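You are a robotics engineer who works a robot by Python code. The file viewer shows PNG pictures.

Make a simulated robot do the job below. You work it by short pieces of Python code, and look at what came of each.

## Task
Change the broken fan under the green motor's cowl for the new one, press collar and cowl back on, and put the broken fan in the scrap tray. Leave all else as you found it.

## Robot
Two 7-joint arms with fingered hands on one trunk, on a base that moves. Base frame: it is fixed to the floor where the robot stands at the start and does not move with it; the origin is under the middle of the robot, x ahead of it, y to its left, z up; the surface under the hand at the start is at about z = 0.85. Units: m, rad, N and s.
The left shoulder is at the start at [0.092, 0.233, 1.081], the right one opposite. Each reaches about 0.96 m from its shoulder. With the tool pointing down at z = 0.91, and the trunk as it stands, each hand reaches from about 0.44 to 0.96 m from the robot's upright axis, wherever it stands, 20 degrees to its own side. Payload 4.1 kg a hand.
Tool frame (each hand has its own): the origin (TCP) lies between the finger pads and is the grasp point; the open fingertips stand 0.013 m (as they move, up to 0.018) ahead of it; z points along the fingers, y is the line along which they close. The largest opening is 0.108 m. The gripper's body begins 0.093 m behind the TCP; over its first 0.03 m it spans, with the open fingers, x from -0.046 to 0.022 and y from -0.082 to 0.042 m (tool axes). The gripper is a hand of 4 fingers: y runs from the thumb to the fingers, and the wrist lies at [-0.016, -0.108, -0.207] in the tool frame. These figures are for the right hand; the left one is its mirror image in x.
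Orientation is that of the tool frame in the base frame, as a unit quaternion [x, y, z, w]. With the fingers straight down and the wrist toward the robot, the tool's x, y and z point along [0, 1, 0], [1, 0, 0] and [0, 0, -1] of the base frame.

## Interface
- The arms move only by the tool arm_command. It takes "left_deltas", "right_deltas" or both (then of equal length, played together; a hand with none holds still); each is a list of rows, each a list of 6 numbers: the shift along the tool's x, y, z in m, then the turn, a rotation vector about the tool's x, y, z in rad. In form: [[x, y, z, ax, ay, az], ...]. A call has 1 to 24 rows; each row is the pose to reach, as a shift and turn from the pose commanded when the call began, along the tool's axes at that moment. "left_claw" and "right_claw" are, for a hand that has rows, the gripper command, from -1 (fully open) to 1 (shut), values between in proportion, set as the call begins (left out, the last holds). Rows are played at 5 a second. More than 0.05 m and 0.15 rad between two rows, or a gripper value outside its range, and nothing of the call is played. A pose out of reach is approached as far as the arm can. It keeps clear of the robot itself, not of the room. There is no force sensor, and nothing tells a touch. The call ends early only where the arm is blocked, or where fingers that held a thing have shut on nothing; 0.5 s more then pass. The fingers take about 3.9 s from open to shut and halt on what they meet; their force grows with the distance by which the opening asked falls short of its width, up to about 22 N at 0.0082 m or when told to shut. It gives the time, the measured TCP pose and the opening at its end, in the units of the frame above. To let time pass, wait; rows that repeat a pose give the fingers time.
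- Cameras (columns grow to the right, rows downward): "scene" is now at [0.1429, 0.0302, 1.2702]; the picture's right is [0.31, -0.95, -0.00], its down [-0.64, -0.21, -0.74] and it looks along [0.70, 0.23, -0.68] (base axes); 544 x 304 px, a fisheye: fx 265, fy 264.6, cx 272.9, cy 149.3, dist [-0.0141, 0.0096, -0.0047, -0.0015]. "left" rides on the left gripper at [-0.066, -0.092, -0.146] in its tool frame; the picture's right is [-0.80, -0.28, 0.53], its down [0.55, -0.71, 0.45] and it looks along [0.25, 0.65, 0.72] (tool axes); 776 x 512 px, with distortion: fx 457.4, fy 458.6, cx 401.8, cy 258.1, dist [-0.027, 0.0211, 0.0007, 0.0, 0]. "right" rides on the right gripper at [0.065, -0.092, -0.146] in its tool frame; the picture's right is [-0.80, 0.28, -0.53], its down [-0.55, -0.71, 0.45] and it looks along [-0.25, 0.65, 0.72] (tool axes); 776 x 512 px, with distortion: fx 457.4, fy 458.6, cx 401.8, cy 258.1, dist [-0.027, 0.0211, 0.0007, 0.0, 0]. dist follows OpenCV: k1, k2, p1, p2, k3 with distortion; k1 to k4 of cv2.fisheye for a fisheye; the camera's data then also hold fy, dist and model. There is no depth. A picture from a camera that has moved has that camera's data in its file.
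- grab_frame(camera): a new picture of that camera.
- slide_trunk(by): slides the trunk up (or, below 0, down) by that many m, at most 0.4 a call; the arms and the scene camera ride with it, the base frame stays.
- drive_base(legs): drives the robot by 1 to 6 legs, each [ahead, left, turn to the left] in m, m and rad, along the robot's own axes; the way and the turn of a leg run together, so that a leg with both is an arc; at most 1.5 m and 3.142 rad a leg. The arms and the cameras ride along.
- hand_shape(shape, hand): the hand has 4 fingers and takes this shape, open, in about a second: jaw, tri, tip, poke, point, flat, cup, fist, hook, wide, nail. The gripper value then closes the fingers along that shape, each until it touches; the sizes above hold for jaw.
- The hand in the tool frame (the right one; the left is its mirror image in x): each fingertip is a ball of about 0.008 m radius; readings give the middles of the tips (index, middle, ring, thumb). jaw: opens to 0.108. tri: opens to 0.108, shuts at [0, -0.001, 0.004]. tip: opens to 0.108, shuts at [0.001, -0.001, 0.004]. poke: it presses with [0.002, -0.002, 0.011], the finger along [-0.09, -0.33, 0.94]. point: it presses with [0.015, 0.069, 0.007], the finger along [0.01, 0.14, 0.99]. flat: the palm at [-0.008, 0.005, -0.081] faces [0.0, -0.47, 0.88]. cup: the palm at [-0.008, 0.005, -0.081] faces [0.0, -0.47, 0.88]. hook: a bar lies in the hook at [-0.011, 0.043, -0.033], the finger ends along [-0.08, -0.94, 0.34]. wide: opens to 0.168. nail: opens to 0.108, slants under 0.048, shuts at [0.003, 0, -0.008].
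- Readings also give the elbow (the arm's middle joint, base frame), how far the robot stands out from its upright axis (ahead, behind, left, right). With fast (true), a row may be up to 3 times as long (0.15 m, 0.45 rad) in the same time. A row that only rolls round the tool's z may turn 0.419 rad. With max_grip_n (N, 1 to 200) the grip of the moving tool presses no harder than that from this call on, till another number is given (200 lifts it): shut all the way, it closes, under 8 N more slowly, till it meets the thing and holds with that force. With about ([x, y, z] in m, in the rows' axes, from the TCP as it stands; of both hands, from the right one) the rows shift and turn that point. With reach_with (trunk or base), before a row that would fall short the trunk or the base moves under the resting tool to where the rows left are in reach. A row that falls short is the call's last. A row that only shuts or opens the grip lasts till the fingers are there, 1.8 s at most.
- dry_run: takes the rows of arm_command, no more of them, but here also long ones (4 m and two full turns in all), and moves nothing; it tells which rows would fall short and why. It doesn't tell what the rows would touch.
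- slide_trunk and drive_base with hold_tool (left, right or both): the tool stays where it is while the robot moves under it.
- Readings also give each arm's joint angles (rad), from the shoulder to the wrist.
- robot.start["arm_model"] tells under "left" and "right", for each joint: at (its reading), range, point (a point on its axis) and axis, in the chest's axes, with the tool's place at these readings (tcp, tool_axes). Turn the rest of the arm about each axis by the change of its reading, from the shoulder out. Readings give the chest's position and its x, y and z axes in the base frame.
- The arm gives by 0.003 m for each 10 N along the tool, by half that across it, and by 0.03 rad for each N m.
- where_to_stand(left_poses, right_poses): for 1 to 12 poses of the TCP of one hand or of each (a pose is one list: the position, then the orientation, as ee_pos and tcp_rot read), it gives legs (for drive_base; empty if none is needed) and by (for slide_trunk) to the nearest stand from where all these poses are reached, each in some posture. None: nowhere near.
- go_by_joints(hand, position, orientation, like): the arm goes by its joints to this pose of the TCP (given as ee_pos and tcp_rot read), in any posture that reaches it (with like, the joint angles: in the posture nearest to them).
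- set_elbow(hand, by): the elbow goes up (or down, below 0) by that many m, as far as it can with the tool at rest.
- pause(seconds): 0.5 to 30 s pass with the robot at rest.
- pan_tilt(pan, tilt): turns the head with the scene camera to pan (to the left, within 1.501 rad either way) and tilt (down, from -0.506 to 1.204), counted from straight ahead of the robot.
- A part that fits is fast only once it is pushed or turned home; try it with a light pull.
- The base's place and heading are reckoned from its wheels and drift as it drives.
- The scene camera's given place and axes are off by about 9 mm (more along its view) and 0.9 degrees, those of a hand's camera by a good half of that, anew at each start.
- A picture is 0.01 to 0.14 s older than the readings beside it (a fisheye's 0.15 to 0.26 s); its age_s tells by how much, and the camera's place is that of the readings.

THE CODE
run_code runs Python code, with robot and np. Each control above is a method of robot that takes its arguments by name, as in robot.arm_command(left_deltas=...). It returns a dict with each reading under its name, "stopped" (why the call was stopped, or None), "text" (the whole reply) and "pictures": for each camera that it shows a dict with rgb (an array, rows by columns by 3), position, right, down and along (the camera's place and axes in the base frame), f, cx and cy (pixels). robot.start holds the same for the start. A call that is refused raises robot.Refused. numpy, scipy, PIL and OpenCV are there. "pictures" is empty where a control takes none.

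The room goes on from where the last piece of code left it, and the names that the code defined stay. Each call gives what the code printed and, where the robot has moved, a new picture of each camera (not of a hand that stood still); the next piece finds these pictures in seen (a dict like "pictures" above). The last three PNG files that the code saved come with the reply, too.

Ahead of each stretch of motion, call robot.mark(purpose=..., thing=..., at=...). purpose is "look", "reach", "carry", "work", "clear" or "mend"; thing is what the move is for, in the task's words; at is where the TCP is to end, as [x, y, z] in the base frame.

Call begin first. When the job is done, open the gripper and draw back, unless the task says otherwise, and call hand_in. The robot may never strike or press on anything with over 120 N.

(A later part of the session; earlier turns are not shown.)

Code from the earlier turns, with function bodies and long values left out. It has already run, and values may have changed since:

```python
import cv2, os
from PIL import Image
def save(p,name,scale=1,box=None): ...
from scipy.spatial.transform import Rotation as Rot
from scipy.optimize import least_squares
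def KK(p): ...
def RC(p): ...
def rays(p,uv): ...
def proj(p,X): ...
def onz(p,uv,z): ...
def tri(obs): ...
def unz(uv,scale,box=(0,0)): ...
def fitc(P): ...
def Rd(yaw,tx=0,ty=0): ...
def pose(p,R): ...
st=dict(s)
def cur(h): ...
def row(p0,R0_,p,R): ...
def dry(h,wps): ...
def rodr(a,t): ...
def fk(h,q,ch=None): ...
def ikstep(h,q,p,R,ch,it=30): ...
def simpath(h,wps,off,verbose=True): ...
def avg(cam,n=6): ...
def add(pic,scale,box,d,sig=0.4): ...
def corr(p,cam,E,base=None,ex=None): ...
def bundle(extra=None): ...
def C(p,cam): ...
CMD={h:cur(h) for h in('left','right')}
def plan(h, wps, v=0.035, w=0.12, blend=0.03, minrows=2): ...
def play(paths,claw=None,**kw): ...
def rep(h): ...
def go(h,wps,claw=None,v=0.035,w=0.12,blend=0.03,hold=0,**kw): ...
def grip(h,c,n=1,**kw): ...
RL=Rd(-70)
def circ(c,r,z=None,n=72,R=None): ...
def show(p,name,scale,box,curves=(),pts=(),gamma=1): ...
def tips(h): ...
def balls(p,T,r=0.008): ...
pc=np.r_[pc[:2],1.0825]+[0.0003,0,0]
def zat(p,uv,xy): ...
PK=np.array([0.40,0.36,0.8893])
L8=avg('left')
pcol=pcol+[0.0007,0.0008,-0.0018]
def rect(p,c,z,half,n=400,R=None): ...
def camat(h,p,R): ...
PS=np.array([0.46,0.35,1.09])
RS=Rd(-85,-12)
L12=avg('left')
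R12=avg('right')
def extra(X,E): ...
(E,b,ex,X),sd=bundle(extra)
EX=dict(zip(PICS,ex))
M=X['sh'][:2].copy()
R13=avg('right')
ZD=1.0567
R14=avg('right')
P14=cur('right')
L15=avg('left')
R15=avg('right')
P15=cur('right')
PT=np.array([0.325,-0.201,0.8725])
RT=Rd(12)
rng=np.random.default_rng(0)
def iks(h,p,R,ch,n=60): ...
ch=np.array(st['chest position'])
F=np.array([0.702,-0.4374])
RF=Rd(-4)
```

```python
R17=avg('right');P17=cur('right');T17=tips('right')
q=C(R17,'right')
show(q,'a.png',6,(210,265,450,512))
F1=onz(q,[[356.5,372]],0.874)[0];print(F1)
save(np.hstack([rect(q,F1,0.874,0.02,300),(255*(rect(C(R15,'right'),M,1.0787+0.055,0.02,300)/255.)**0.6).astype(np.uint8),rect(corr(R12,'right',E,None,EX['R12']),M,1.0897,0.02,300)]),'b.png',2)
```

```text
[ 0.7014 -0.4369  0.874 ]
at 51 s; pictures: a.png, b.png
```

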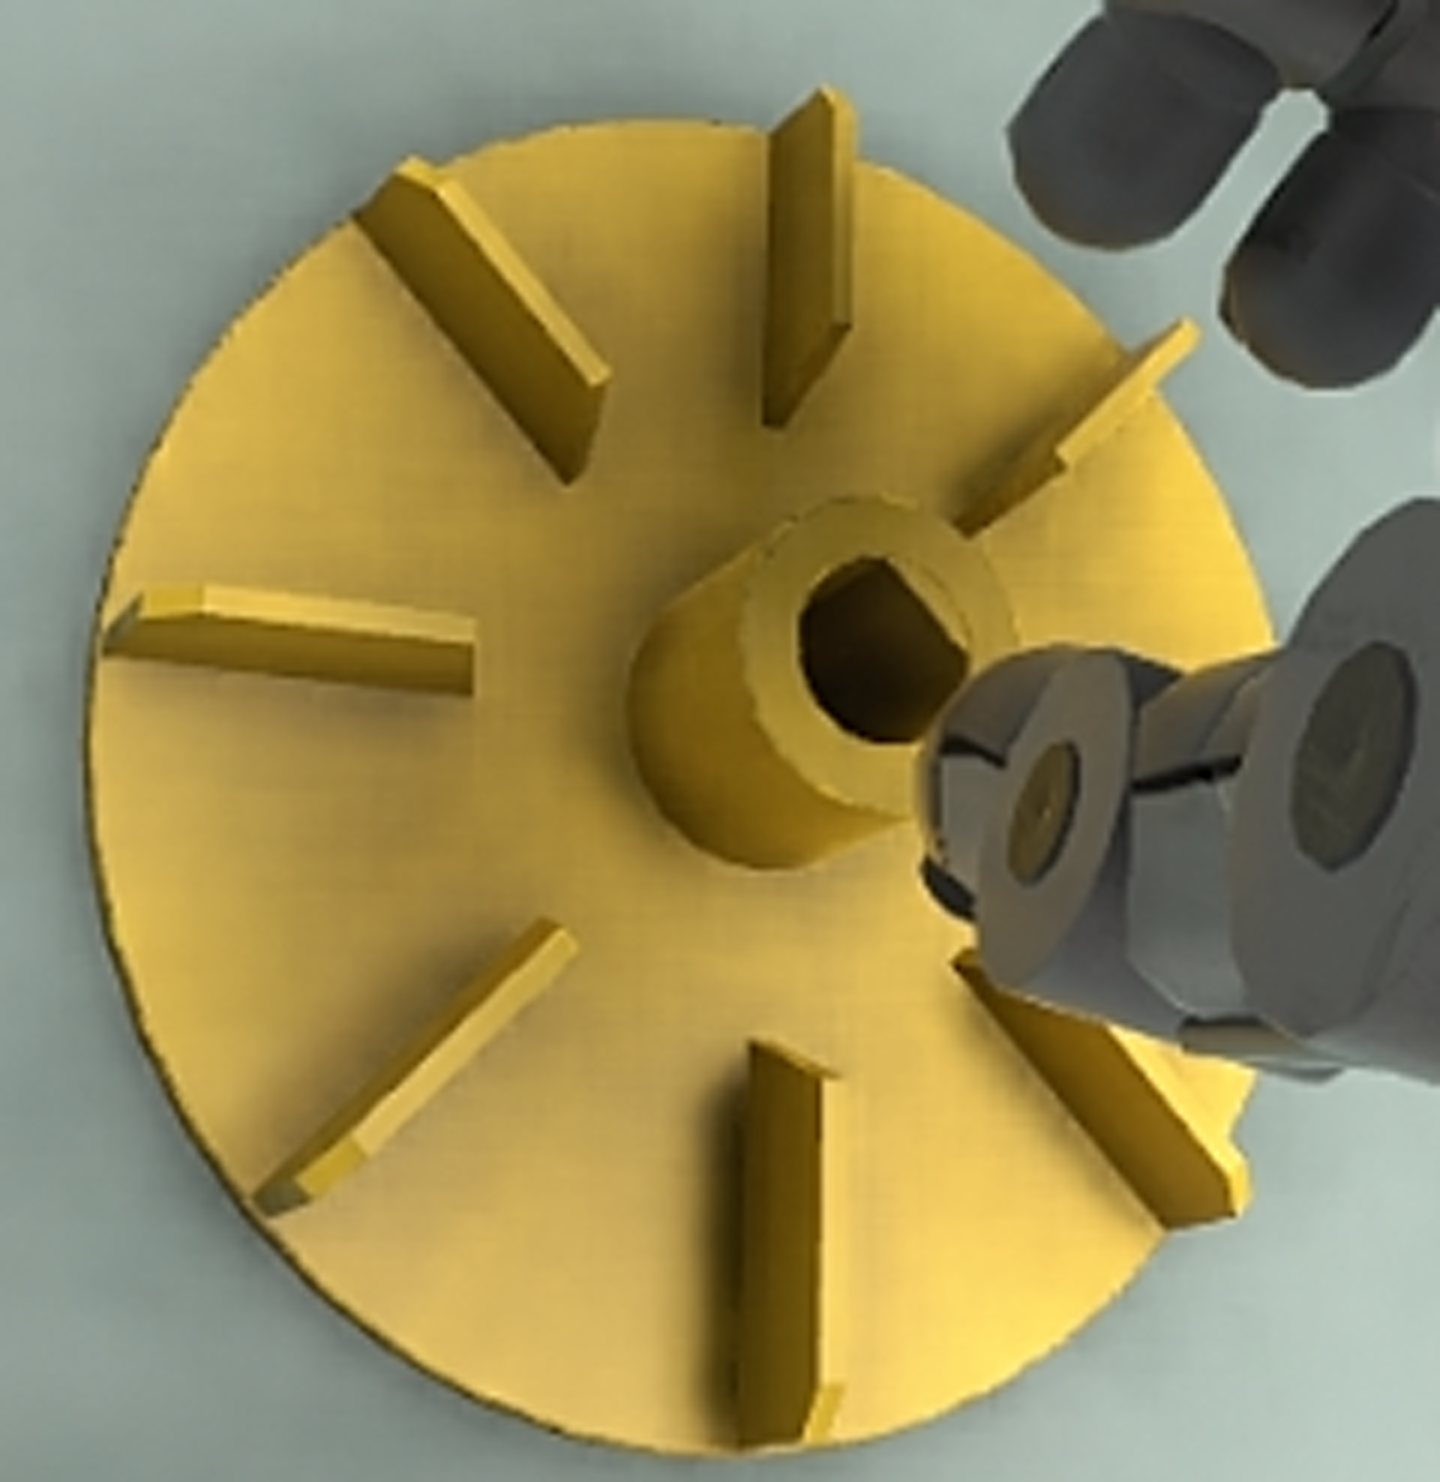

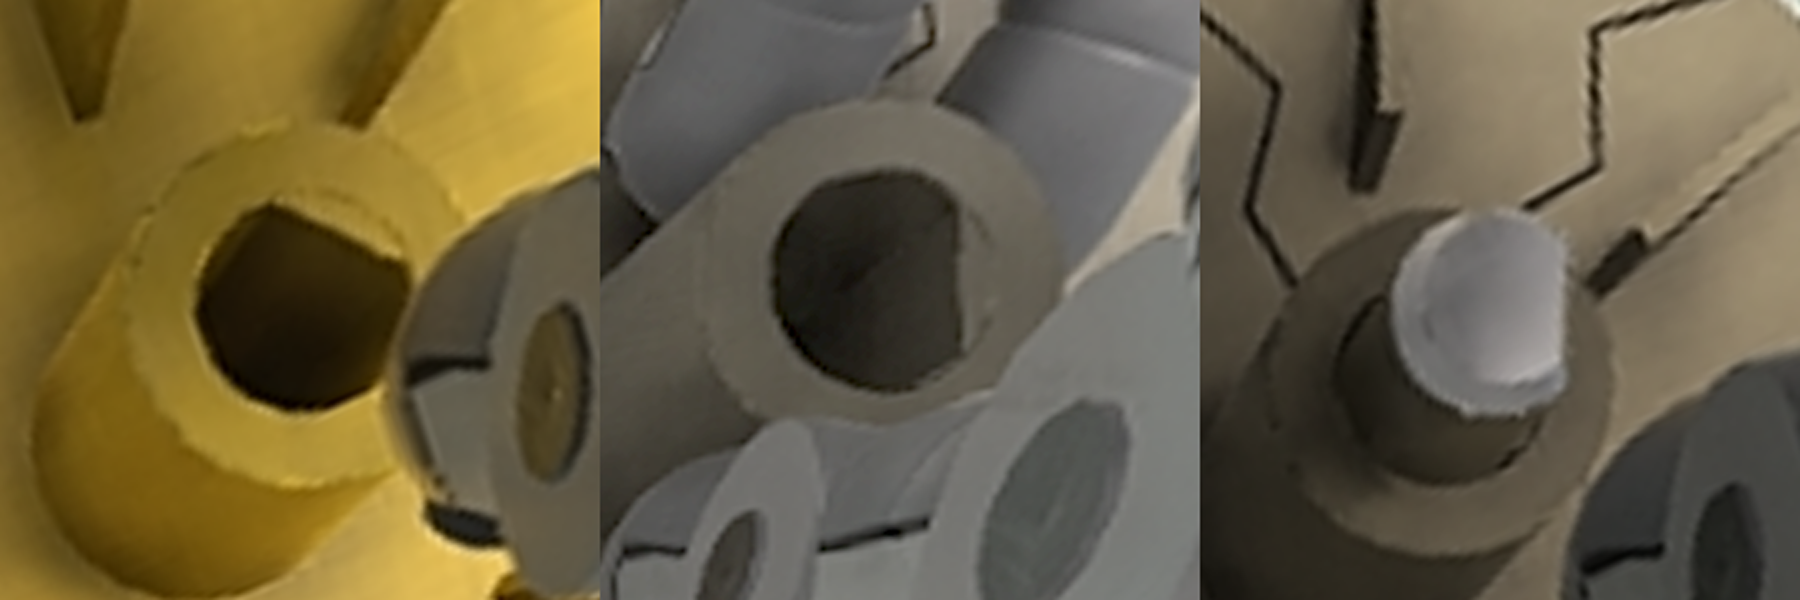

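```python
from scipy.ndimage import map_coordinates, gaussian_filter
DIM=dict(R=0.054,hh=0.022,rh=0.012,rb=0.0074,r0=0.0295,hb=0.0138,t=0.001,td=0.002)
def fanmodel(D,blades=range(8)):
    P=[];T=[];G=[]
    def ci(r,z,n,g,a0=0,a1=360):
        a=np.radians(np.linspace(a0,a1,n,endpoint=False));P.append(np.c_[r*np.cos(a),r*np.sin(a),z+0*a]);T.append(np.c_[-np.sin(a),np.cos(a),0*a]);G.extend([g]*n)
    def li(a,b_,n,g,Rz):
        a=np.array(a);b_=np.array(b_);u=np.linspace(0.15,0.85,n)[:,None]
        P.append((a+(b_-a)*u)@Rz.T);T.append(np.tile((b_-a)/np.linalg.norm(b_-a),(n,1))@Rz.T);G.extend([g]*n)
    ci(D['R'],0,120,'disc');ci(D['R'],-D['td'],120,'discb');ci(D['rh'],D['hh'],40,'hubt');ci(D['rh'],0,40,'hubb');ci(D['rb'],D['hh'],30,'bore',55,305)
    for k in blades:
        Rz=Rot.from_euler('z',45*k,degrees=True).as_matrix()
        for sg in(-1,1):
            y=sg*D['t']
            li([D['r0'],y,0],[D['R']-0.001,y,0],10,'bb',Rz);li([D['r0'],y,D['hb']],[0.048,y,D['hb']],8,'bt',Rz);li([D['r0'],y,0],[D['r0'],y,D['hb']],5,'bi',Rz)
    return np.vstack(P),np.vstack(T),np.array(G)
def fanvis(P,cam,D):
    d=cam-P;d/=np.linalg.norm(d,axis=1)[:,None];ts=np.arange(0.0004,0.04,0.0004)
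    Q=P[:,None]+d[:,None]*ts[None,:,None];r=np.hypot(Q[...,0],Q[...,1]);z=Q[...,2];a=np.arctan2(Q[...,1],Q[...,0])
    da=(a+np.pi/8)%(np.pi/4)-np.pi/8
    ins=((r<D['rh']-2e-5)&(z<D['hh'])&(z>0))|((r<D['R']-2e-5)&(z<0))|((np.abs(r*np.sin(da))<D['t']-1e-5)&(r*np.cos(da)>D['r0'])&(r<D['R'])&(z<D['hb'])&(z>0))
    return ~ins.any(1)
def edges(p,Pw,Tw,rad,mask=None,thr=4):
    if '_g' not in p or p['_g'][0] is not p['rgb']: p['_g']=(p['rgb'],gaussian_filter(p['rgb'].astype(float),(0.6,0.6,0)))
    im=p['_g'][1];u=proj(p,Pw);t=proj(p,Pw+1e-4*Tw)-u;t/=np.linalg.norm(t,axis=1)[:,None];n=np.c_[-t[:,1],t[:,0]]
    s_=np.arange(-rad-0.5,rad+0.51,0.125);Q=u[:,None]+n[:,None]*s_[None,:,None]
    V=np.stack([map_coordinates(im[...,c],[Q[...,1],Q[...,0]],order=3,mode='nearest') for c in range(3)],-1)
    g=np.linalg.norm(V[:,8:]-V[:,:-8],axis=2);s2=s_[4:-4];k=g.argmax(1)
    ok=(g.max(1)>thr)&(k>0)&(k<len(s2)-1)&(u[:,0]>3)&(u[:,1]>3)&(u[:,0]<im.shape[1]-4)&(u[:,1]<im.shape[0]-4)
    if mask is not None: ok&=mask[np.clip(u[:,1].round().astype(int),0,im.shape[0]-1),np.clip(u[:,0].round().astype(int),0,im.shape[1]-1)]==0
    return u+n*s2[k][:,None],n,ok
def polymask(*polys):
    m=np.zeros((512,776),np.uint8)
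    for pl in polys: cv2.fillPoly(m,[np.array(pl,np.int32)],1)
    return m
HM=polymask([[776,100],[530,105],[425,190],[385,250],[365,305],[385,328],[400,306],[420,312],[440,335],[425,362],[385,358],[358,380],[360,420],[385,440],[500,468],[776,512]])
def fitfan(views,c,R,free=(),level=False,blades=range(8),rads=(6,3,2,1.5),name=None,D=None):
    D=dict(D or DIM);c=np.array(c,float)
    for rad in rads:
        P,T,G=fanmodel(D,blades);data=[]
        for p,mask in views:
            vis=fanvis(P,R.inv().apply(p['position']-c),D)
            e,n,ok=edges(p,R.apply(P)+c,R.apply(T),rad,mask);data.append((p,e,n,ok&vis))
        def un(v):
            D2=dict(D);D2.update({k:D[k]+v[6+i] for i,k in enumerate(free)})
            return c+v[:3],Rot.from_rotvec(v[3:6]*([0,0,20] if level else 20))*R,D2
        def f(v):
            c2,R2,D2=un(v);P2=fanmodel(D2,blades)[0] if free else P
            return np.concatenate([((proj(p,R2.apply(P2[ok])+c2)-e[ok])*n[ok]).sum(1) for p,e,n,ok in data]+[v*10])
        r=least_squares(f,np.zeros(6+len(free)),loss='cauchy',f_scale=max(0.4,rad/4),x_scale=1e-3)
        c,R,D=un(r.x)
    print('fan',c.round(5),'ypr',R.as_euler('zyx',degrees=True).round(2),'axis',R.apply([0,0,1]),'n',len(r.fun),'med %.2f'%np.median(np.abs(r.fun)),{k:round(D[k],5) for k in free})
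    if name:
        for (p,e,n,ok),nm in zip(data,name): dots(p,nm,proj(p,R.apply(fanmodel(D,blades)[0][ok])+c))
    return c,R,D
def dots(p,name,u,gamma=0.8):
    lo=np.maximum(u.min(0)-20,0).astype(int);hi=np.minimum(u.max(0)+20,p['rgb'].shape[1::-1]).astype(int);sc=max(2,int(1100/max(hi-lo)))
    im=(255*(p['rgb'][lo[1]:hi[1],lo[0]:hi[0]]/255.)**gamma).astype(np.uint8);im=cv2.resize(im,None,fx=sc,fy=sc,interpolation=cv2.INTER_CUBIC)
    for x in (u-lo+0.5)*sc-0.5: cv2.circle(im,(int(round(x[0])),int(round(x[1]))),2,(255,0,0),-1)
    Image.fromarray(im).save(name)
Rz=lambda a:Rot.from_euler('z',a,degrees=True)
HM17=polymask([[776,100],[530,105],[425,190],[375,285],[385,310],[425,335],[450,330],[425,368],[375,368],[358,390],[362,420],[385,440],[500,468],[776,512]])
q=C(R17,'right')
cF,RFn,D=fitfan([(q,HM17)],[F1[0],F1[1],0.852],Rz(-25),level=True,rads=(8,5,3,2))
cF,RFn,D=fitfan([(q,HM17)],cF,RFn,free=('hh','rh','rb','r0','hb','t','td'),rads=(3,2,1.5,1.5),name=['a.png'])
DIM=D
q=corr(R12,'right',E,None,EX['R12'])
cB,RBn,_=fitfan([(q,HM17)],[*M,ZD],Rz(-93),blades=(0,3,4,6,7),name=['b.png'])
q=corr(L8,'left',E,None,EX['L8'])
_=fitfan([(q,polymask([[0,100],[425,260],[420,305],[380,325],[375,390],[450,395],[450,465],[380,480],[0,512]]))],[*M,ZD],Rz(-93),blades=(0,3,4,6,7))
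for Rp,Pp,dz in ((R14,P14,0),(R15,P15,0.055)):
    c_,R_,_=fitfan([(C(Rp,'right'),HM)],[*M,ZD+dz],Rz(-93),blades=(0,3,4,6,7))
    print('  in tool',Pp[1].inv().apply(c_-Pp[0]))
```

```text
fan [ 0.7024 -0.4383  0.8498] ypr [-26.39   0.    -0.  ] axis [0. 0. 1.] n 386 med 0.23 {}
fan [ 0.7023 -0.4382  0.8503] ypr [-26.38   0.11   0.09] axis [ 0.002  -0.0016  1.    ] n 456 med 0.13 {'hh': np.float64(0.02132), 'rh': np.float64(0.01236), 'rb': np.float64(0.00736), 'r0': np.float64(0.02865), 'hb': np.float64(0.01351), 't': np.float64(0.00103), 'td': np.float64(6e-05)}
fan [0.376  0.1092 1.057 ] ypr [-93.59   0.28   0.28] axis [ 0.0049 -0.0049  1.    ] n 356 med 0.18 {}
fan [0.3764 0.109  1.0562] ypr [-93.09  -0.01  -0.05] axis [-0.0002  0.0009  1.    ] n 272 med 0.17 {}
fan [0.3756 0.1091 1.0573] ypr [-89.59   0.19   0.62] axis [ 0.0034 -0.0109  0.9999] n 233 med 0.21 {}
  in tool [ 0.0013 -0.0032  0.0181]
fan [0.3768 0.1111 1.1131] ypr [-89.49   0.56   0.3 ] axis [ 0.0098 -0.0053  0.9999] n 243 med 0.19 {}
  in tool [ 0.0021 -0.0008  0.0169]
at 51 s; pictures: a.png, b.png
```

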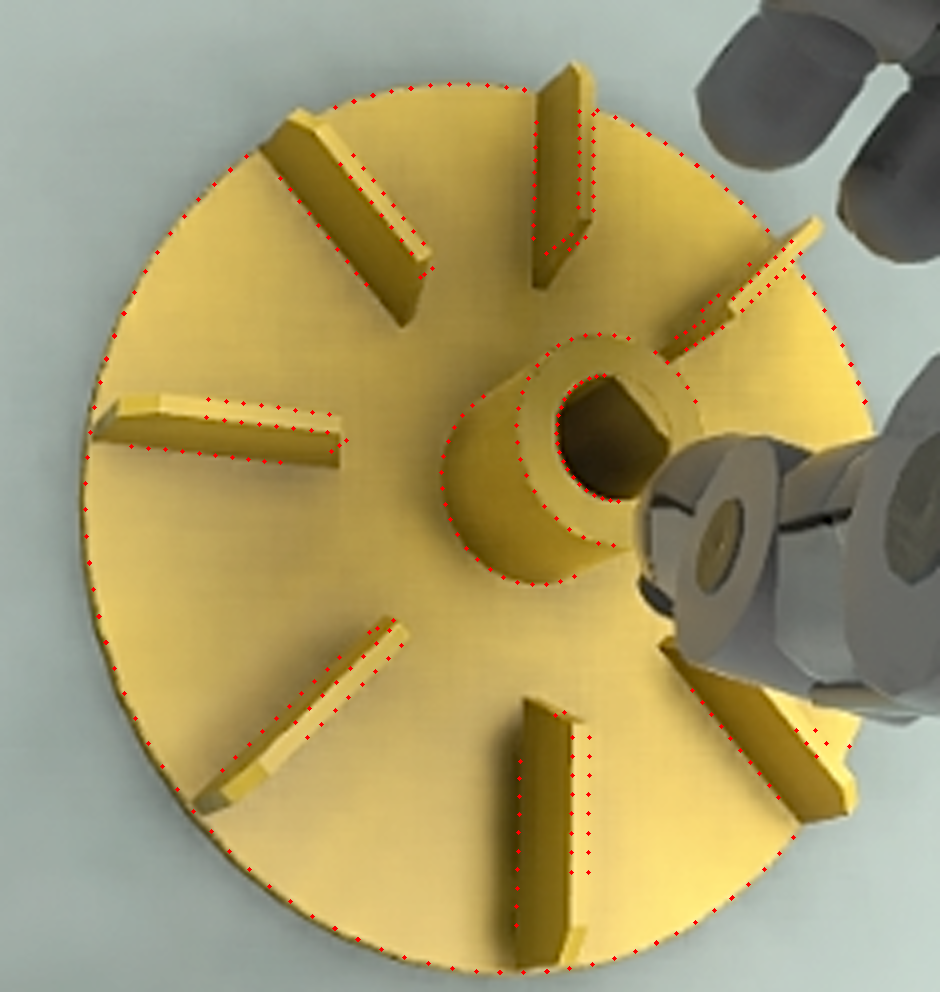

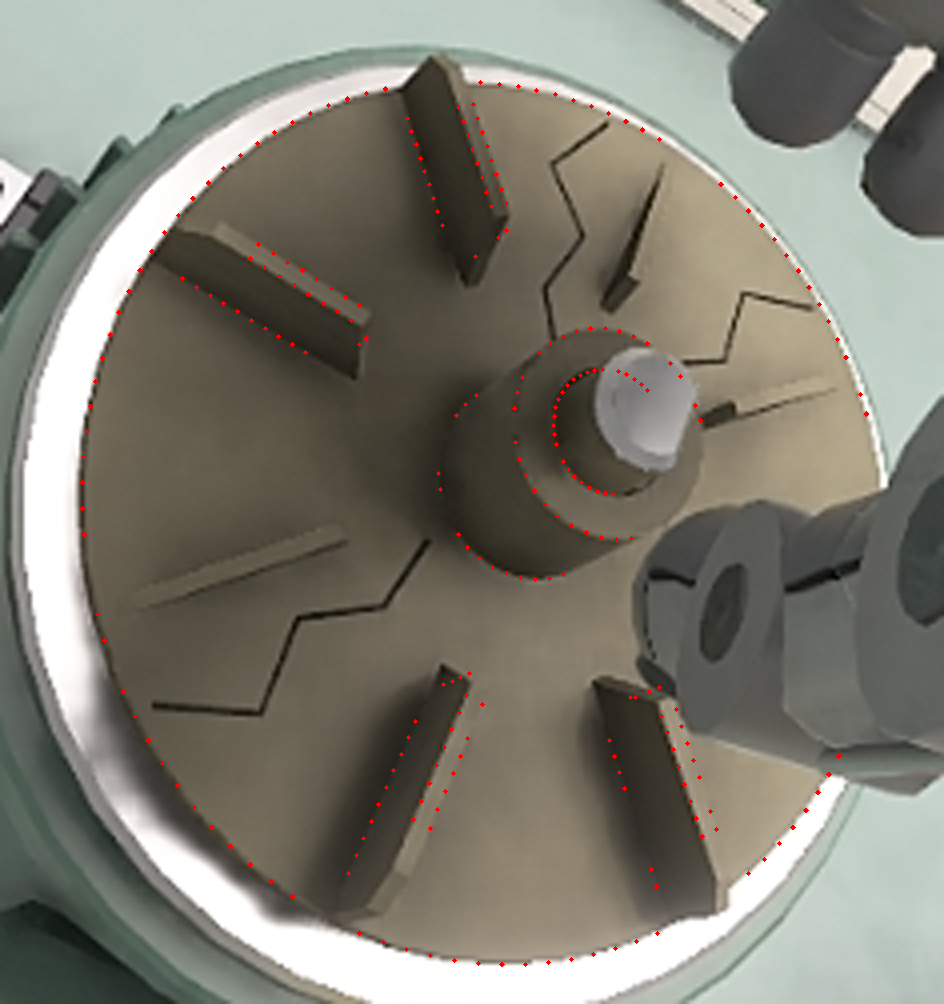

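```python
DIM['td']=0.0
tgt=cF-RF.apply([0.002,0.0015,0.0208])
pn=CMD['right'][0]+(tgt-P17[0]);print(tgt,pn)
r=go('right',[(pn+[0,0,0.02],RF),(pn,RF)],claw=1-2*0.0258/0.108,v=0.012,blend=0.005)
R18=avg('right');P18=cur('right')
c_,R_,_=fitfan([(C(R18,'right'),HM)],cF,RFn,name=['a.png'])
print('  in tool',P18[1].inv().apply(c_-P18[0]))
g_=lambda im:(255*(im/255.)**0.7).astype(np.uint8)
save(g_(np.hstack([rect(C(p,'right'),M,1.0897,0.012,250) for p in (R12,R13,R14)])),'b.png',2)
```

```text
[ 0.7006 -0.4401  0.8711] [ 0.7034 -0.4399  0.8686]
right t 52.3 pos [ 0.7013 -0.4404  0.8718] dev mm [-2.1 -0.5  3.2] rot [-0.0028  0.0001 -0.0023] gap 0.0264 
  tips [[0.0088, 0.0203, 0.0043], [-0.01, 0.0208, 0.004], [-0.0275, -0.0067, -0.06], [-0.0007, -0.0206, 0.0033]] 
  q [1.398, 1.019, -1.356, 0.867, -1.593, 0.888, -2.882] chest [-0.1268, -0.0592, 1.0616]
fan [ 0.7055 -0.441   0.8497] ypr [-25.97  -2.47  -0.75] axis [-0.0432  0.0131  0.999 ] n 174 med 0.36 {}
  in tool [-0.0002  0.0042  0.0221]
at 52 s; pictures: scene, right, a.png, b.png
```

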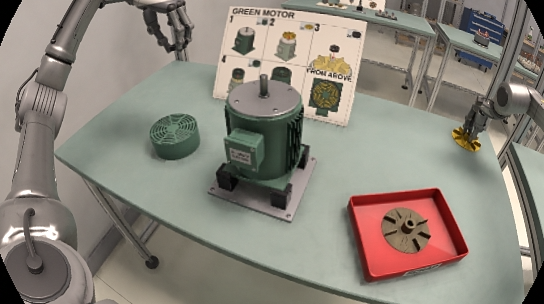

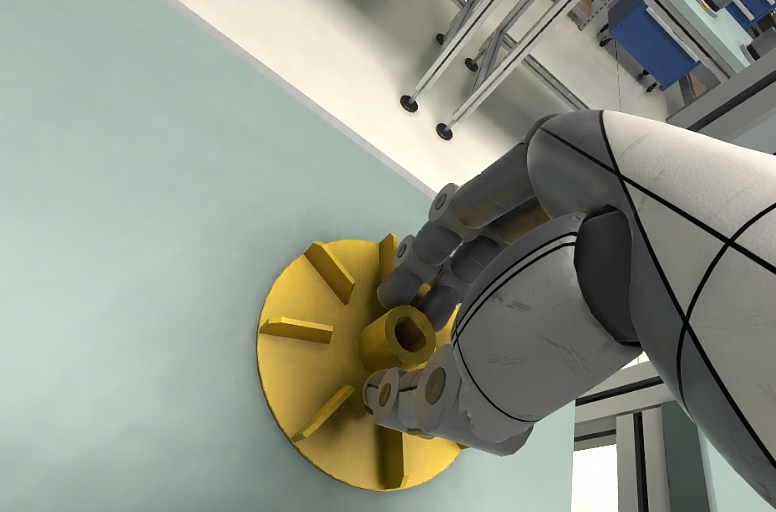

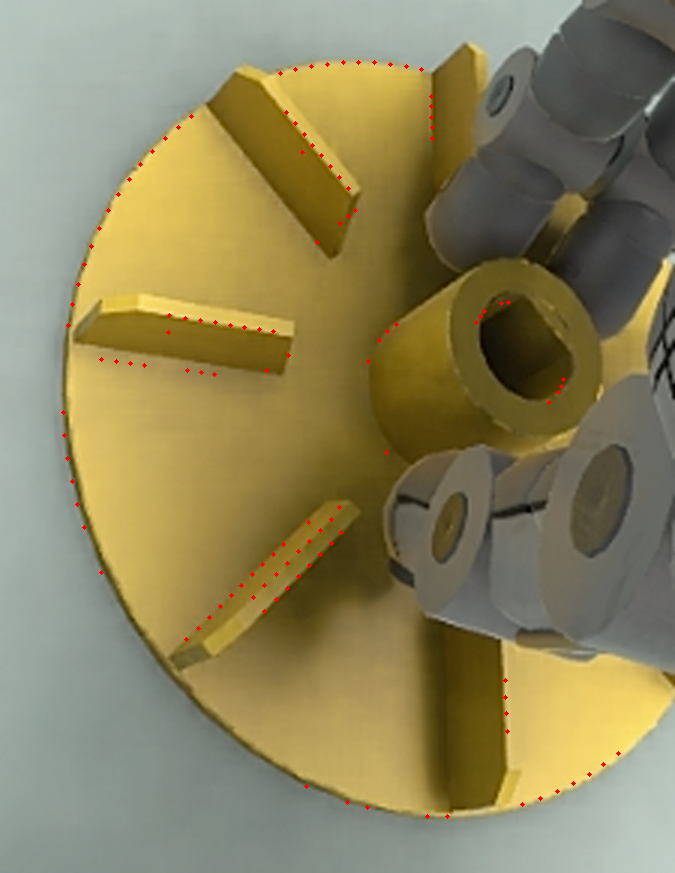

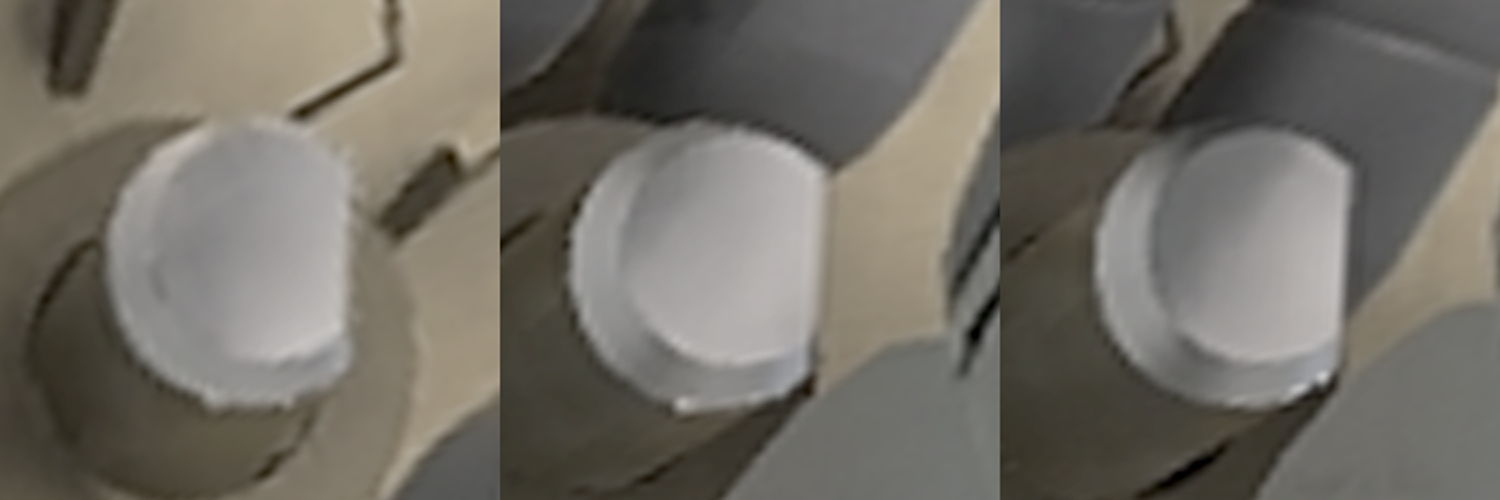

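```python
import io,contextlib
def score(views,c,R,D):
    P,T,G=fanmodel(D);n_=0
    for p,mask in views:
        vis=fanvis(P,R.inv().apply(p['position']-c),D);Pw=R.apply(P)+c
        e,n,ok=edges(p,Pw,R.apply(T),1.5,mask);d=np.abs(((proj(p,Pw)-e)*n).sum(1));n_+=(ok&vis&(d<0.6)).sum()
    return n_
def fitms(views,c,R,n=8,sp=0.0015,level=False,name=None):
    best=None
    for k in range(n):
        with contextlib.redirect_stdout(io.StringIO()):
            o=fitfan(views,c+(rng.normal(0,sp,3) if k else 0),R,level=True,rads=(4,3,2))
            if not level: o=fitfan(views,o[0],o[1],rads=(2,1.5))
        sc=score(views,*o)
        if best is None or sc>best[0]: best=(sc,o)
    print('score',best[0]);return fitfan(views,best[1][0],best[1][1],rads=(2,1.5),name=name)
c_,R_,_=fitms([(C(R18,'right'),HM)],cF+[0.002,-0.001,0],RFn,name=['a.png'])
print('  in tool',P18[1].inv().apply(c_-P18[0]))
```

```text
score 254
fan [ 0.7053 -0.4406  0.8514] ypr [-26.45   0.17   0.09] axis [ 0.0029 -0.0015  1.    ] n 290 med 0.19 {}
  in tool [0.0001 0.004  0.0204]
at 52 s; pictures: a.png
```

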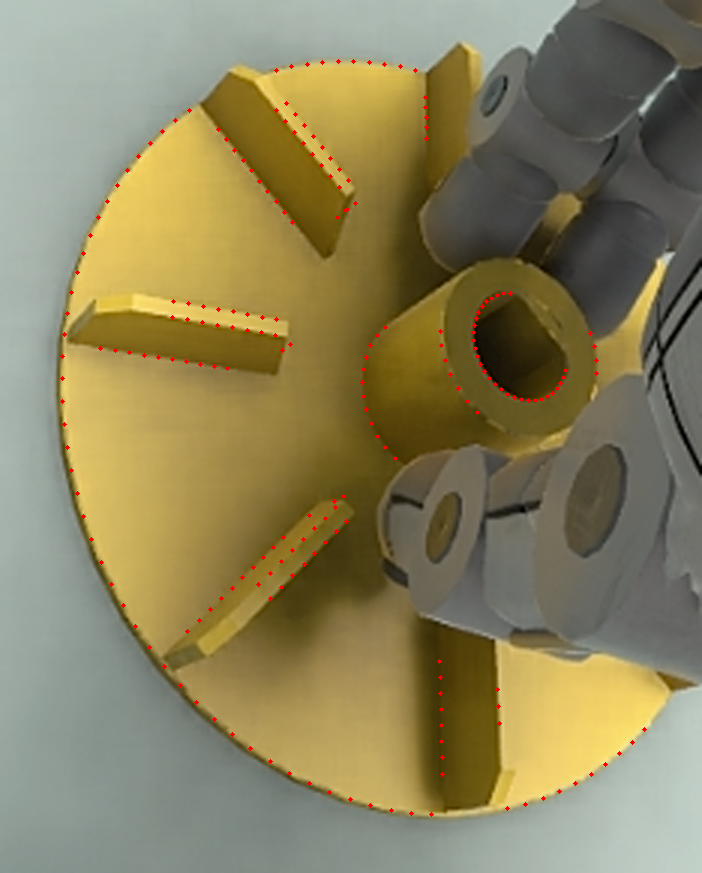

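```python
pn2=pn+RF.apply([-0.001,0.003,0.0018])
r=play({'right':[(pn,RF),((pn+pn2)/2,RF),(pn2,RF),(pn2,RF),(pn2,RF)]},{'right':1})
R19=avg('right',3);P19=cur('right')
c_,R_,_=fitms([(C(R19,'right'),HM)],P19[0]+P19[1].apply([0.0015,0,0.0187]),RFn,n=6)
print('  in tool',P19[1].inv().apply(c_-P19[0]))
if 0.010<st['right_finger_gap']<0.022:
    robot.mark(purpose='carry',thing="new fan",at=[*M,1.075])
    r=go('right',[(pn2+[0,0,0.03],RF)],v=0.015)
    R20=avg('right',3);P20=cur('right')
    c_,R_,_=fitms([(C(R20,'right'),HM)],P20[0]+P20[1].apply([0.0015,0,0.0187]),R_,n=6,name=['a.png'])
    print('  in tool',P20[1].inv().apply(c_-P20[0]))
```

```text
right t 54.4 pos [ 0.7067 -0.442   0.8707] dev mm [ 0.3 -0.9  3.9] rot [-0.0029 -0.0027 -0.0023] gap 0.0178 
  tips [[0.0092, 0.0142, 0.0039], [-0.0098, 0.0151, 0.0035], [-0.0271, -0.0048, -0.0711], [-0.0002, -0.0156, 0.002]] 
  q [1.395, 1.007, -1.353, 0.841, -1.587, 0.887, -2.902] chest [-0.127, -0.0591, 1.0616]
score 204
fan [ 0.7094 -0.4417  0.8515] ypr [-29.9   -0.    -0.27] axis [-0.      0.0047  1.    ] n 248 med 0.23 {}
  in tool [0.0005 0.0026 0.0192]
right t 55.7 pos [ 0.7063 -0.4419  0.8986] dev mm [-0.1 -0.8  1.8] rot [-0.0028  0.0001 -0.0023] gap 0.0171 
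  tips [[0.0109, 0.016, 0.0041], [-0.0098, 0.0151, 0.0035], [-0.0271, -0.0048, -0.0711], [-0.0002, -0.0156, 0.002]] 
  q [1.433, 1.019, -1.346, 0.84, -1.58, 0.932, -2.911] chest [-0.1266, -0.0592, 1.0615]
score 160
fan [ 0.7095 -0.4427  0.8786] ypr [-31.81   0.59  -1.98] axis [0.0103 0.0345 0.9994] n 216 med 0.22 {}
  in tool [-0.0005  0.0032  0.02  ]
at 56 s; pictures: scene, right, a.png
```

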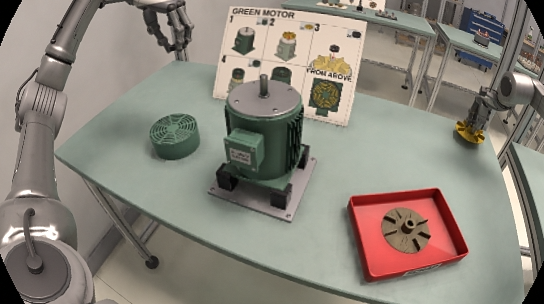

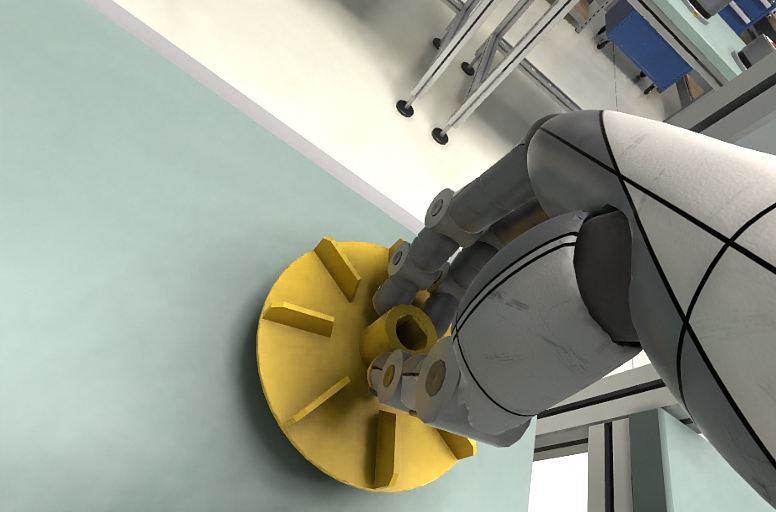

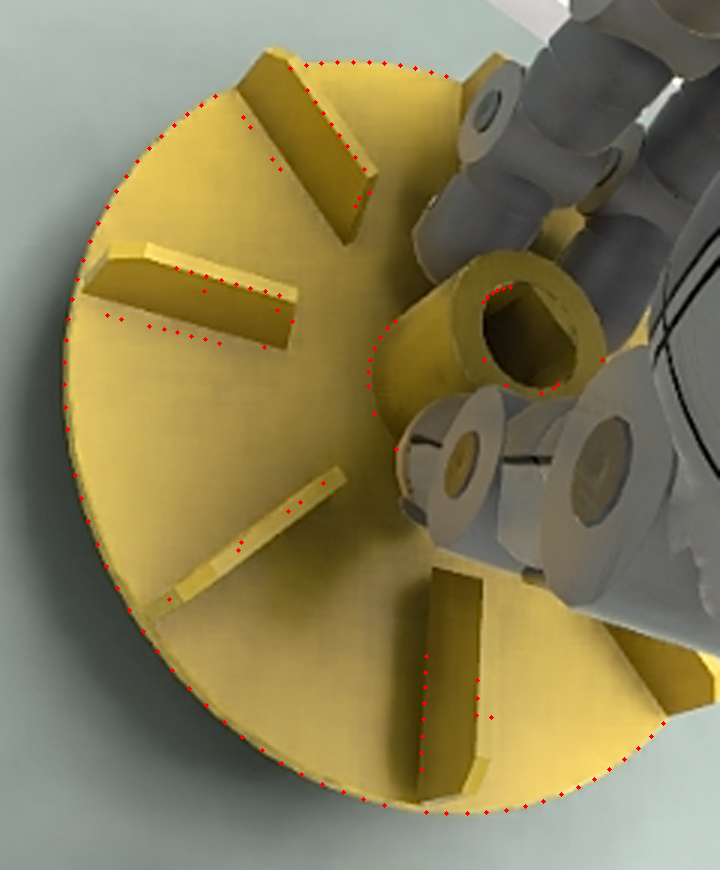

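```python
HM2=polymask([[776,100],[530,105],[425,190],[385,250],[368,300],[380,318],[400,303],[424,307],[442,332],[425,350],[385,348],[363,372],[366,402],[385,416],[500,452],[776,512]])
def fitms(views,c,R,n=12,sp=0.001,name=None,sy=2.5,stt=1.5):
    best=None
    for k in range(n):
        R0_=Rot.from_rotvec(np.radians(rng.normal(0,1,3)*[stt,stt,sy]))*R if k else R
        with contextlib.redirect_stdout(io.StringIO()):
            o=fitfan(views,c+(rng.normal(0,sp,3) if k else 0),R0_,rads=(5,3,2,1.5))
        sc=score(views,*o)
        if best is None or sc>best[0]: best=(sc,o)
    print('score',best[0]);return fitfan(views,best[1][0],best[1][1],rads=(2,1.5),name=name)
c20,Rf20,_=fitms([(C(R20,'right'),HM2)],c_,Rz(-33),name=['a.png'])
print('  in tool',P20[1].inv().apply(c20-P20[0]))
```

```text
score 222
fan [ 0.7095 -0.4427  0.8794] ypr [-33.14   1.86  -0.96] axis [0.0324 0.0167 0.9993] n 280 med 0.24 {}
  in tool [-0.0005  0.0032  0.0192]
at 56 s; pictures: a.png
```

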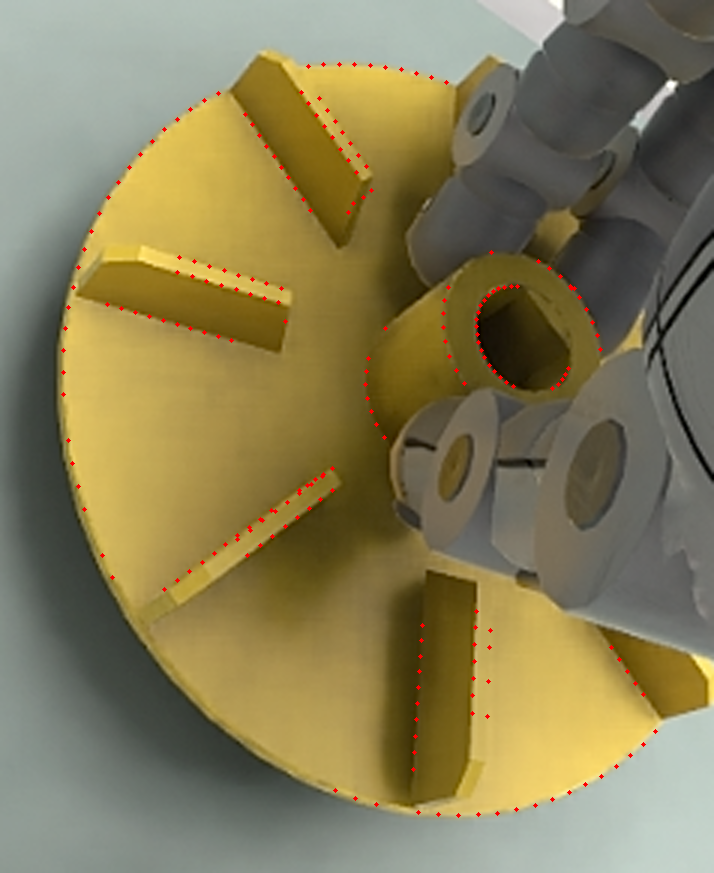

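```python
DEV={h:(cur(h)[0]-CMD[h][0]) for h in CMD};z0=st['chest position'][2]
r=robot.slide_trunk(by=0.17,hold_tool='left');st.update(r);print(r['stopped'],st['chest position'][2]-z0)
CMD['right']=(CMD['right'][0]+[0,0,0.17],CMD['right'][1])
rep('left');rep('right');print(DEV)
RFT=Rz(-93.5)
dR=RFT*Rf20.inv()
RM=dR*RF
pm=np.r_[M,1.109]+dR.apply(P20[0]-c20)-np.array([-0.002,-0.0005,0.002])
wp=[([0.50,-0.12,pm[2]+0.012],Rd(-38)),(pm,RM)]
print(pm,dry('right',wp+[(pm-[0,0,0.06],RM)]))
```

```text
None 0.17189999999999994
left t 59.0 pos [0.4587 0.3475 1.0945] dev mm [-1.3 -2.5  4.5] rot [-0.0008 -0.0052 -0.0023] gap 0.0172 
  tips [[-0.0094, 0.0163, 0.0055], [0.0081, 0.0154, 0.0039], [0.0264, -0.0036, -0.0707], [0.0001, -0.0193, 0.0024]] 
  q [0.714, 1.229, -0.216, 1.555, 2.119, -1.611, -0.99] chest [-0.1246, -0.0589, 1.2334]
right t 59.0 pos [ 0.7073 -0.4428  1.0678] dev mm [ 0.9 -1.7  1. ] rot [-0.0028  0.0001 -0.0023] gap 0.0176 
  tips [[0.0104, 0.0146, 0.0045], [-0.0098, 0.0151, 0.0035], [-0.0271, -0.0048, -0.0711], [-0.0002, -0.0156, 0.002]] 
  q [1.449, 1.021, -1.388, 0.84, -1.55, 0.915, -2.911] chest [-0.1246, -0.0589, 1.2334]
{'left': array([-0.0007, -0.0023,  0.0053]), 'right': array([-0.0001, -0.0008,  0.0018])}
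[0.3766 0.1133 1.1261] every row is in reach
at 59 s; pictures: scene, right
```

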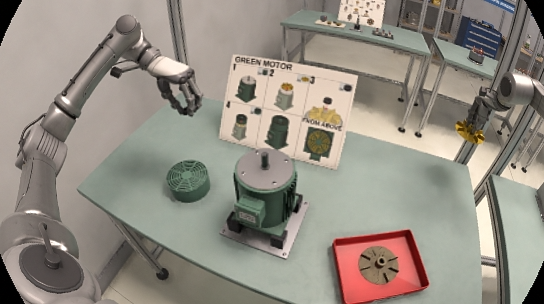

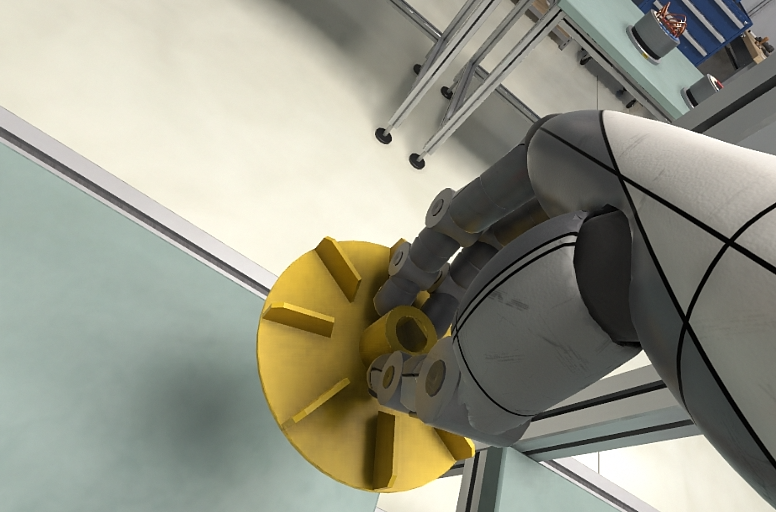

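```python
S21=avg('scene');L21=avg('left')
r=go('right',wp,v=0.04,blend=0.08)
R22=avg('right');L22=avg('left');S22=avg('scene');P22=cur('right')
save(L22,'a.png',1)
```

```text
right t 63.8 pos [0.3771 0.1122 1.1281] dev mm [ 0.5 -1.1  2. ] rot [-0.0025  0.0029 -0.0021] gap 0.0177 
  tips [[0.0104, 0.0146, 0.0045], [-0.0092, 0.016, 0.0035], [-0.0271, -0.0048, -0.0711], [0.0007, -0.0153, 0.0021]] 
  q [2.077, 0.066, -1.546, 1.114, -1.454, 1.941, -0.67] chest [-0.1257, -0.0561, 1.2322]
at 64 s; pictures: scene, right, a.png
```

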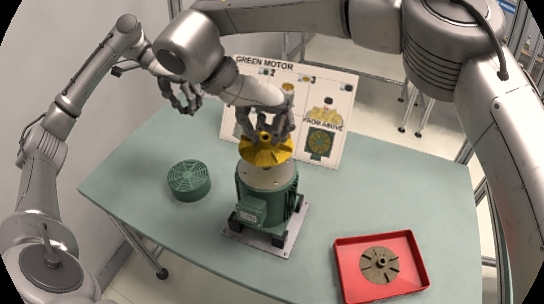

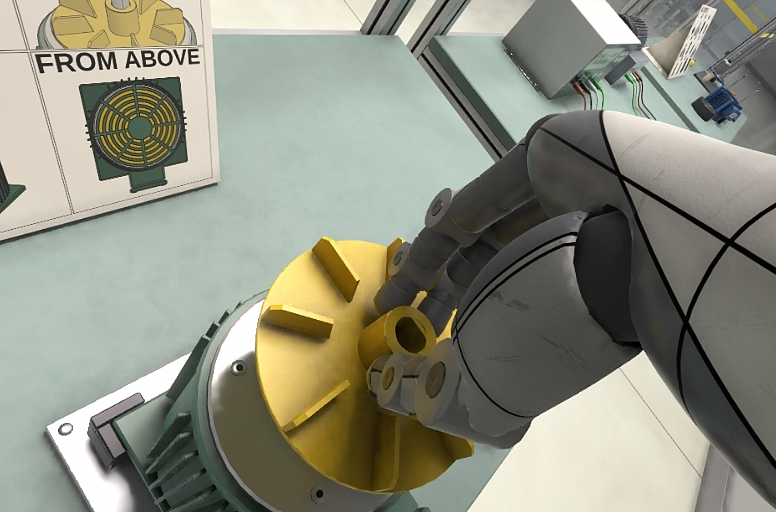

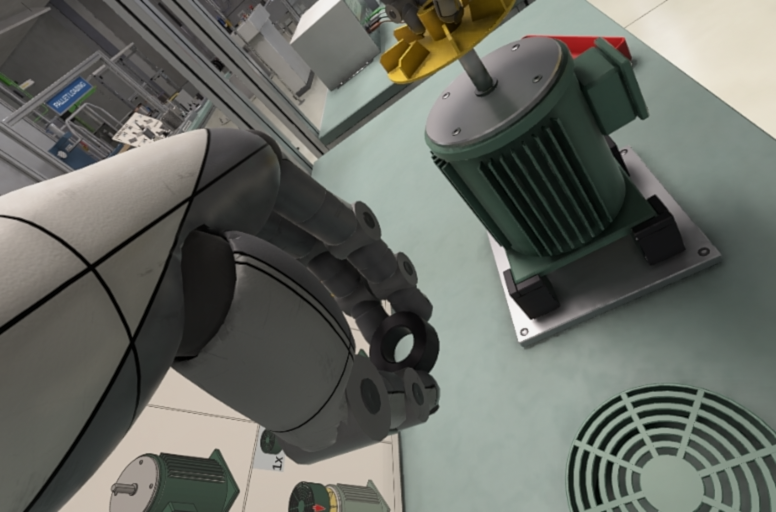

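```python
def reg(p,Xs,uvs,sig=0.3,sp=0.0012,sr=0.003):
    Xs=np.array(Xs);uvs=np.array(uvs,float);Z=np.zeros((3,6));sig=np.broadcast_to(sig,(len(Xs),))
    f=lambda v:np.r_[((proj(corr(p,'scene',Z,None,v),Xs)-uvs)/sig[:,None]).ravel(),v[:3]/sp,v[3:]/sr]
    r=least_squares(f,np.zeros(6),x_scale=1e-3,loss='soft_l1',f_scale=2);q=corr(p,'scene',Z,None,r.x)
    print('reg',r.x,'res',(proj(q,Xs)-uvs).round(1).ravel());return q
def track(pa,pb,uv,w=9):
    ga,gb=[cv2.cvtColor(p['rgb'],cv2.COLOR_RGB2GRAY).astype(np.float32) for p in(pa,pb)];out=[]
    for u in np.array(uv):
        x,y=int(u[0]),int(u[1]);W=np.array([[1,0,x-w],[0,1,y-w]],np.float32)
        try:
            _,W=cv2.findTransformECC(ga[y-w:y+w+1,x-w:x+w+1].copy(),gb,W,cv2.MOTION_TRANSLATION,(3,100,1e-5),None,3);out.append(u+W[:,2]-[x-w,y-w])
        except Exception as e_: out.append(u*np.nan)
    return np.array(out)
def carry(qa,pb,Xs,w=9):
    u=track(qa,pb,proj(qa,Xs),w);ok=~np.isnan(u[:,0]);q=dict(qa);q['rgb']=pb['rgb'];return reg(q,np.array(Xs)[ok],u[ok],0.15)
qL12=corr(L12,'left',E,None,EX['L12'])
body=[X['h1'],X['h4']]+[np.r_[M+0.068*np.array([np.cos(a),np.sin(a)]),z] for a,z in ((1.3,1.025),(1.9,1.025),(0.2,1.025),(1.6,0.92))]+[np.r_[M+[-0.0615,0.008],1.046]]
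qL15=carry(qL12,L15,body)
su=unz([[992,286],[1123,474],[639,792],[577,577]],6,(350,0))
for z in (1.05,1.051,1.052):
    w_=onz(qL15,su,z);print(z,w_.mean(0)[:2]-M,np.hypot(*(w_[:,:2]-w_.mean(0)[:2]).T),np.degrees(np.arctan2(*(w_[:,:2]-w_.mean(0)[:2]).T[::-1])))
show(C(R22,'right'),'a.png',4,(30,270,380,512),gamma=0.8)
show(C(R22,'right'),'b.png',5,(0,40,240,240),gamma=0.8)
show(C(S21,'scene'),'c.png',14,(228,135,308,205),[circ(M,0.0055,1.0897),circ(M,0.0585,1.05)],gamma=0.8)
```

```text
reg [-0.0003  0.0001  0.0002  0.0003 -0.      0.0008] res [-0.1 -0.1 -0.   0.  -0.1 -0.1  0.1  0.1  0.1  0.   0.   0.2 -0.  -0.1]
1.05 [-0.0001 -0.005 ] [0.0487 0.0485 0.0485 0.0483] [-138.3215  131.6857   41.4672  -48.0585]
1.051 [-0.0001 -0.0029] [0.0484 0.0482 0.0482 0.048 ] [-138.3215  131.6857   41.4672  -48.0585]
1.052 [-0.0001 -0.0007] [0.0481 0.0479 0.0479 0.0477] [-138.3215  131.6857   41.4672  -48.0585]
at 64 s; pictures: a.png, b.png, c.png
```

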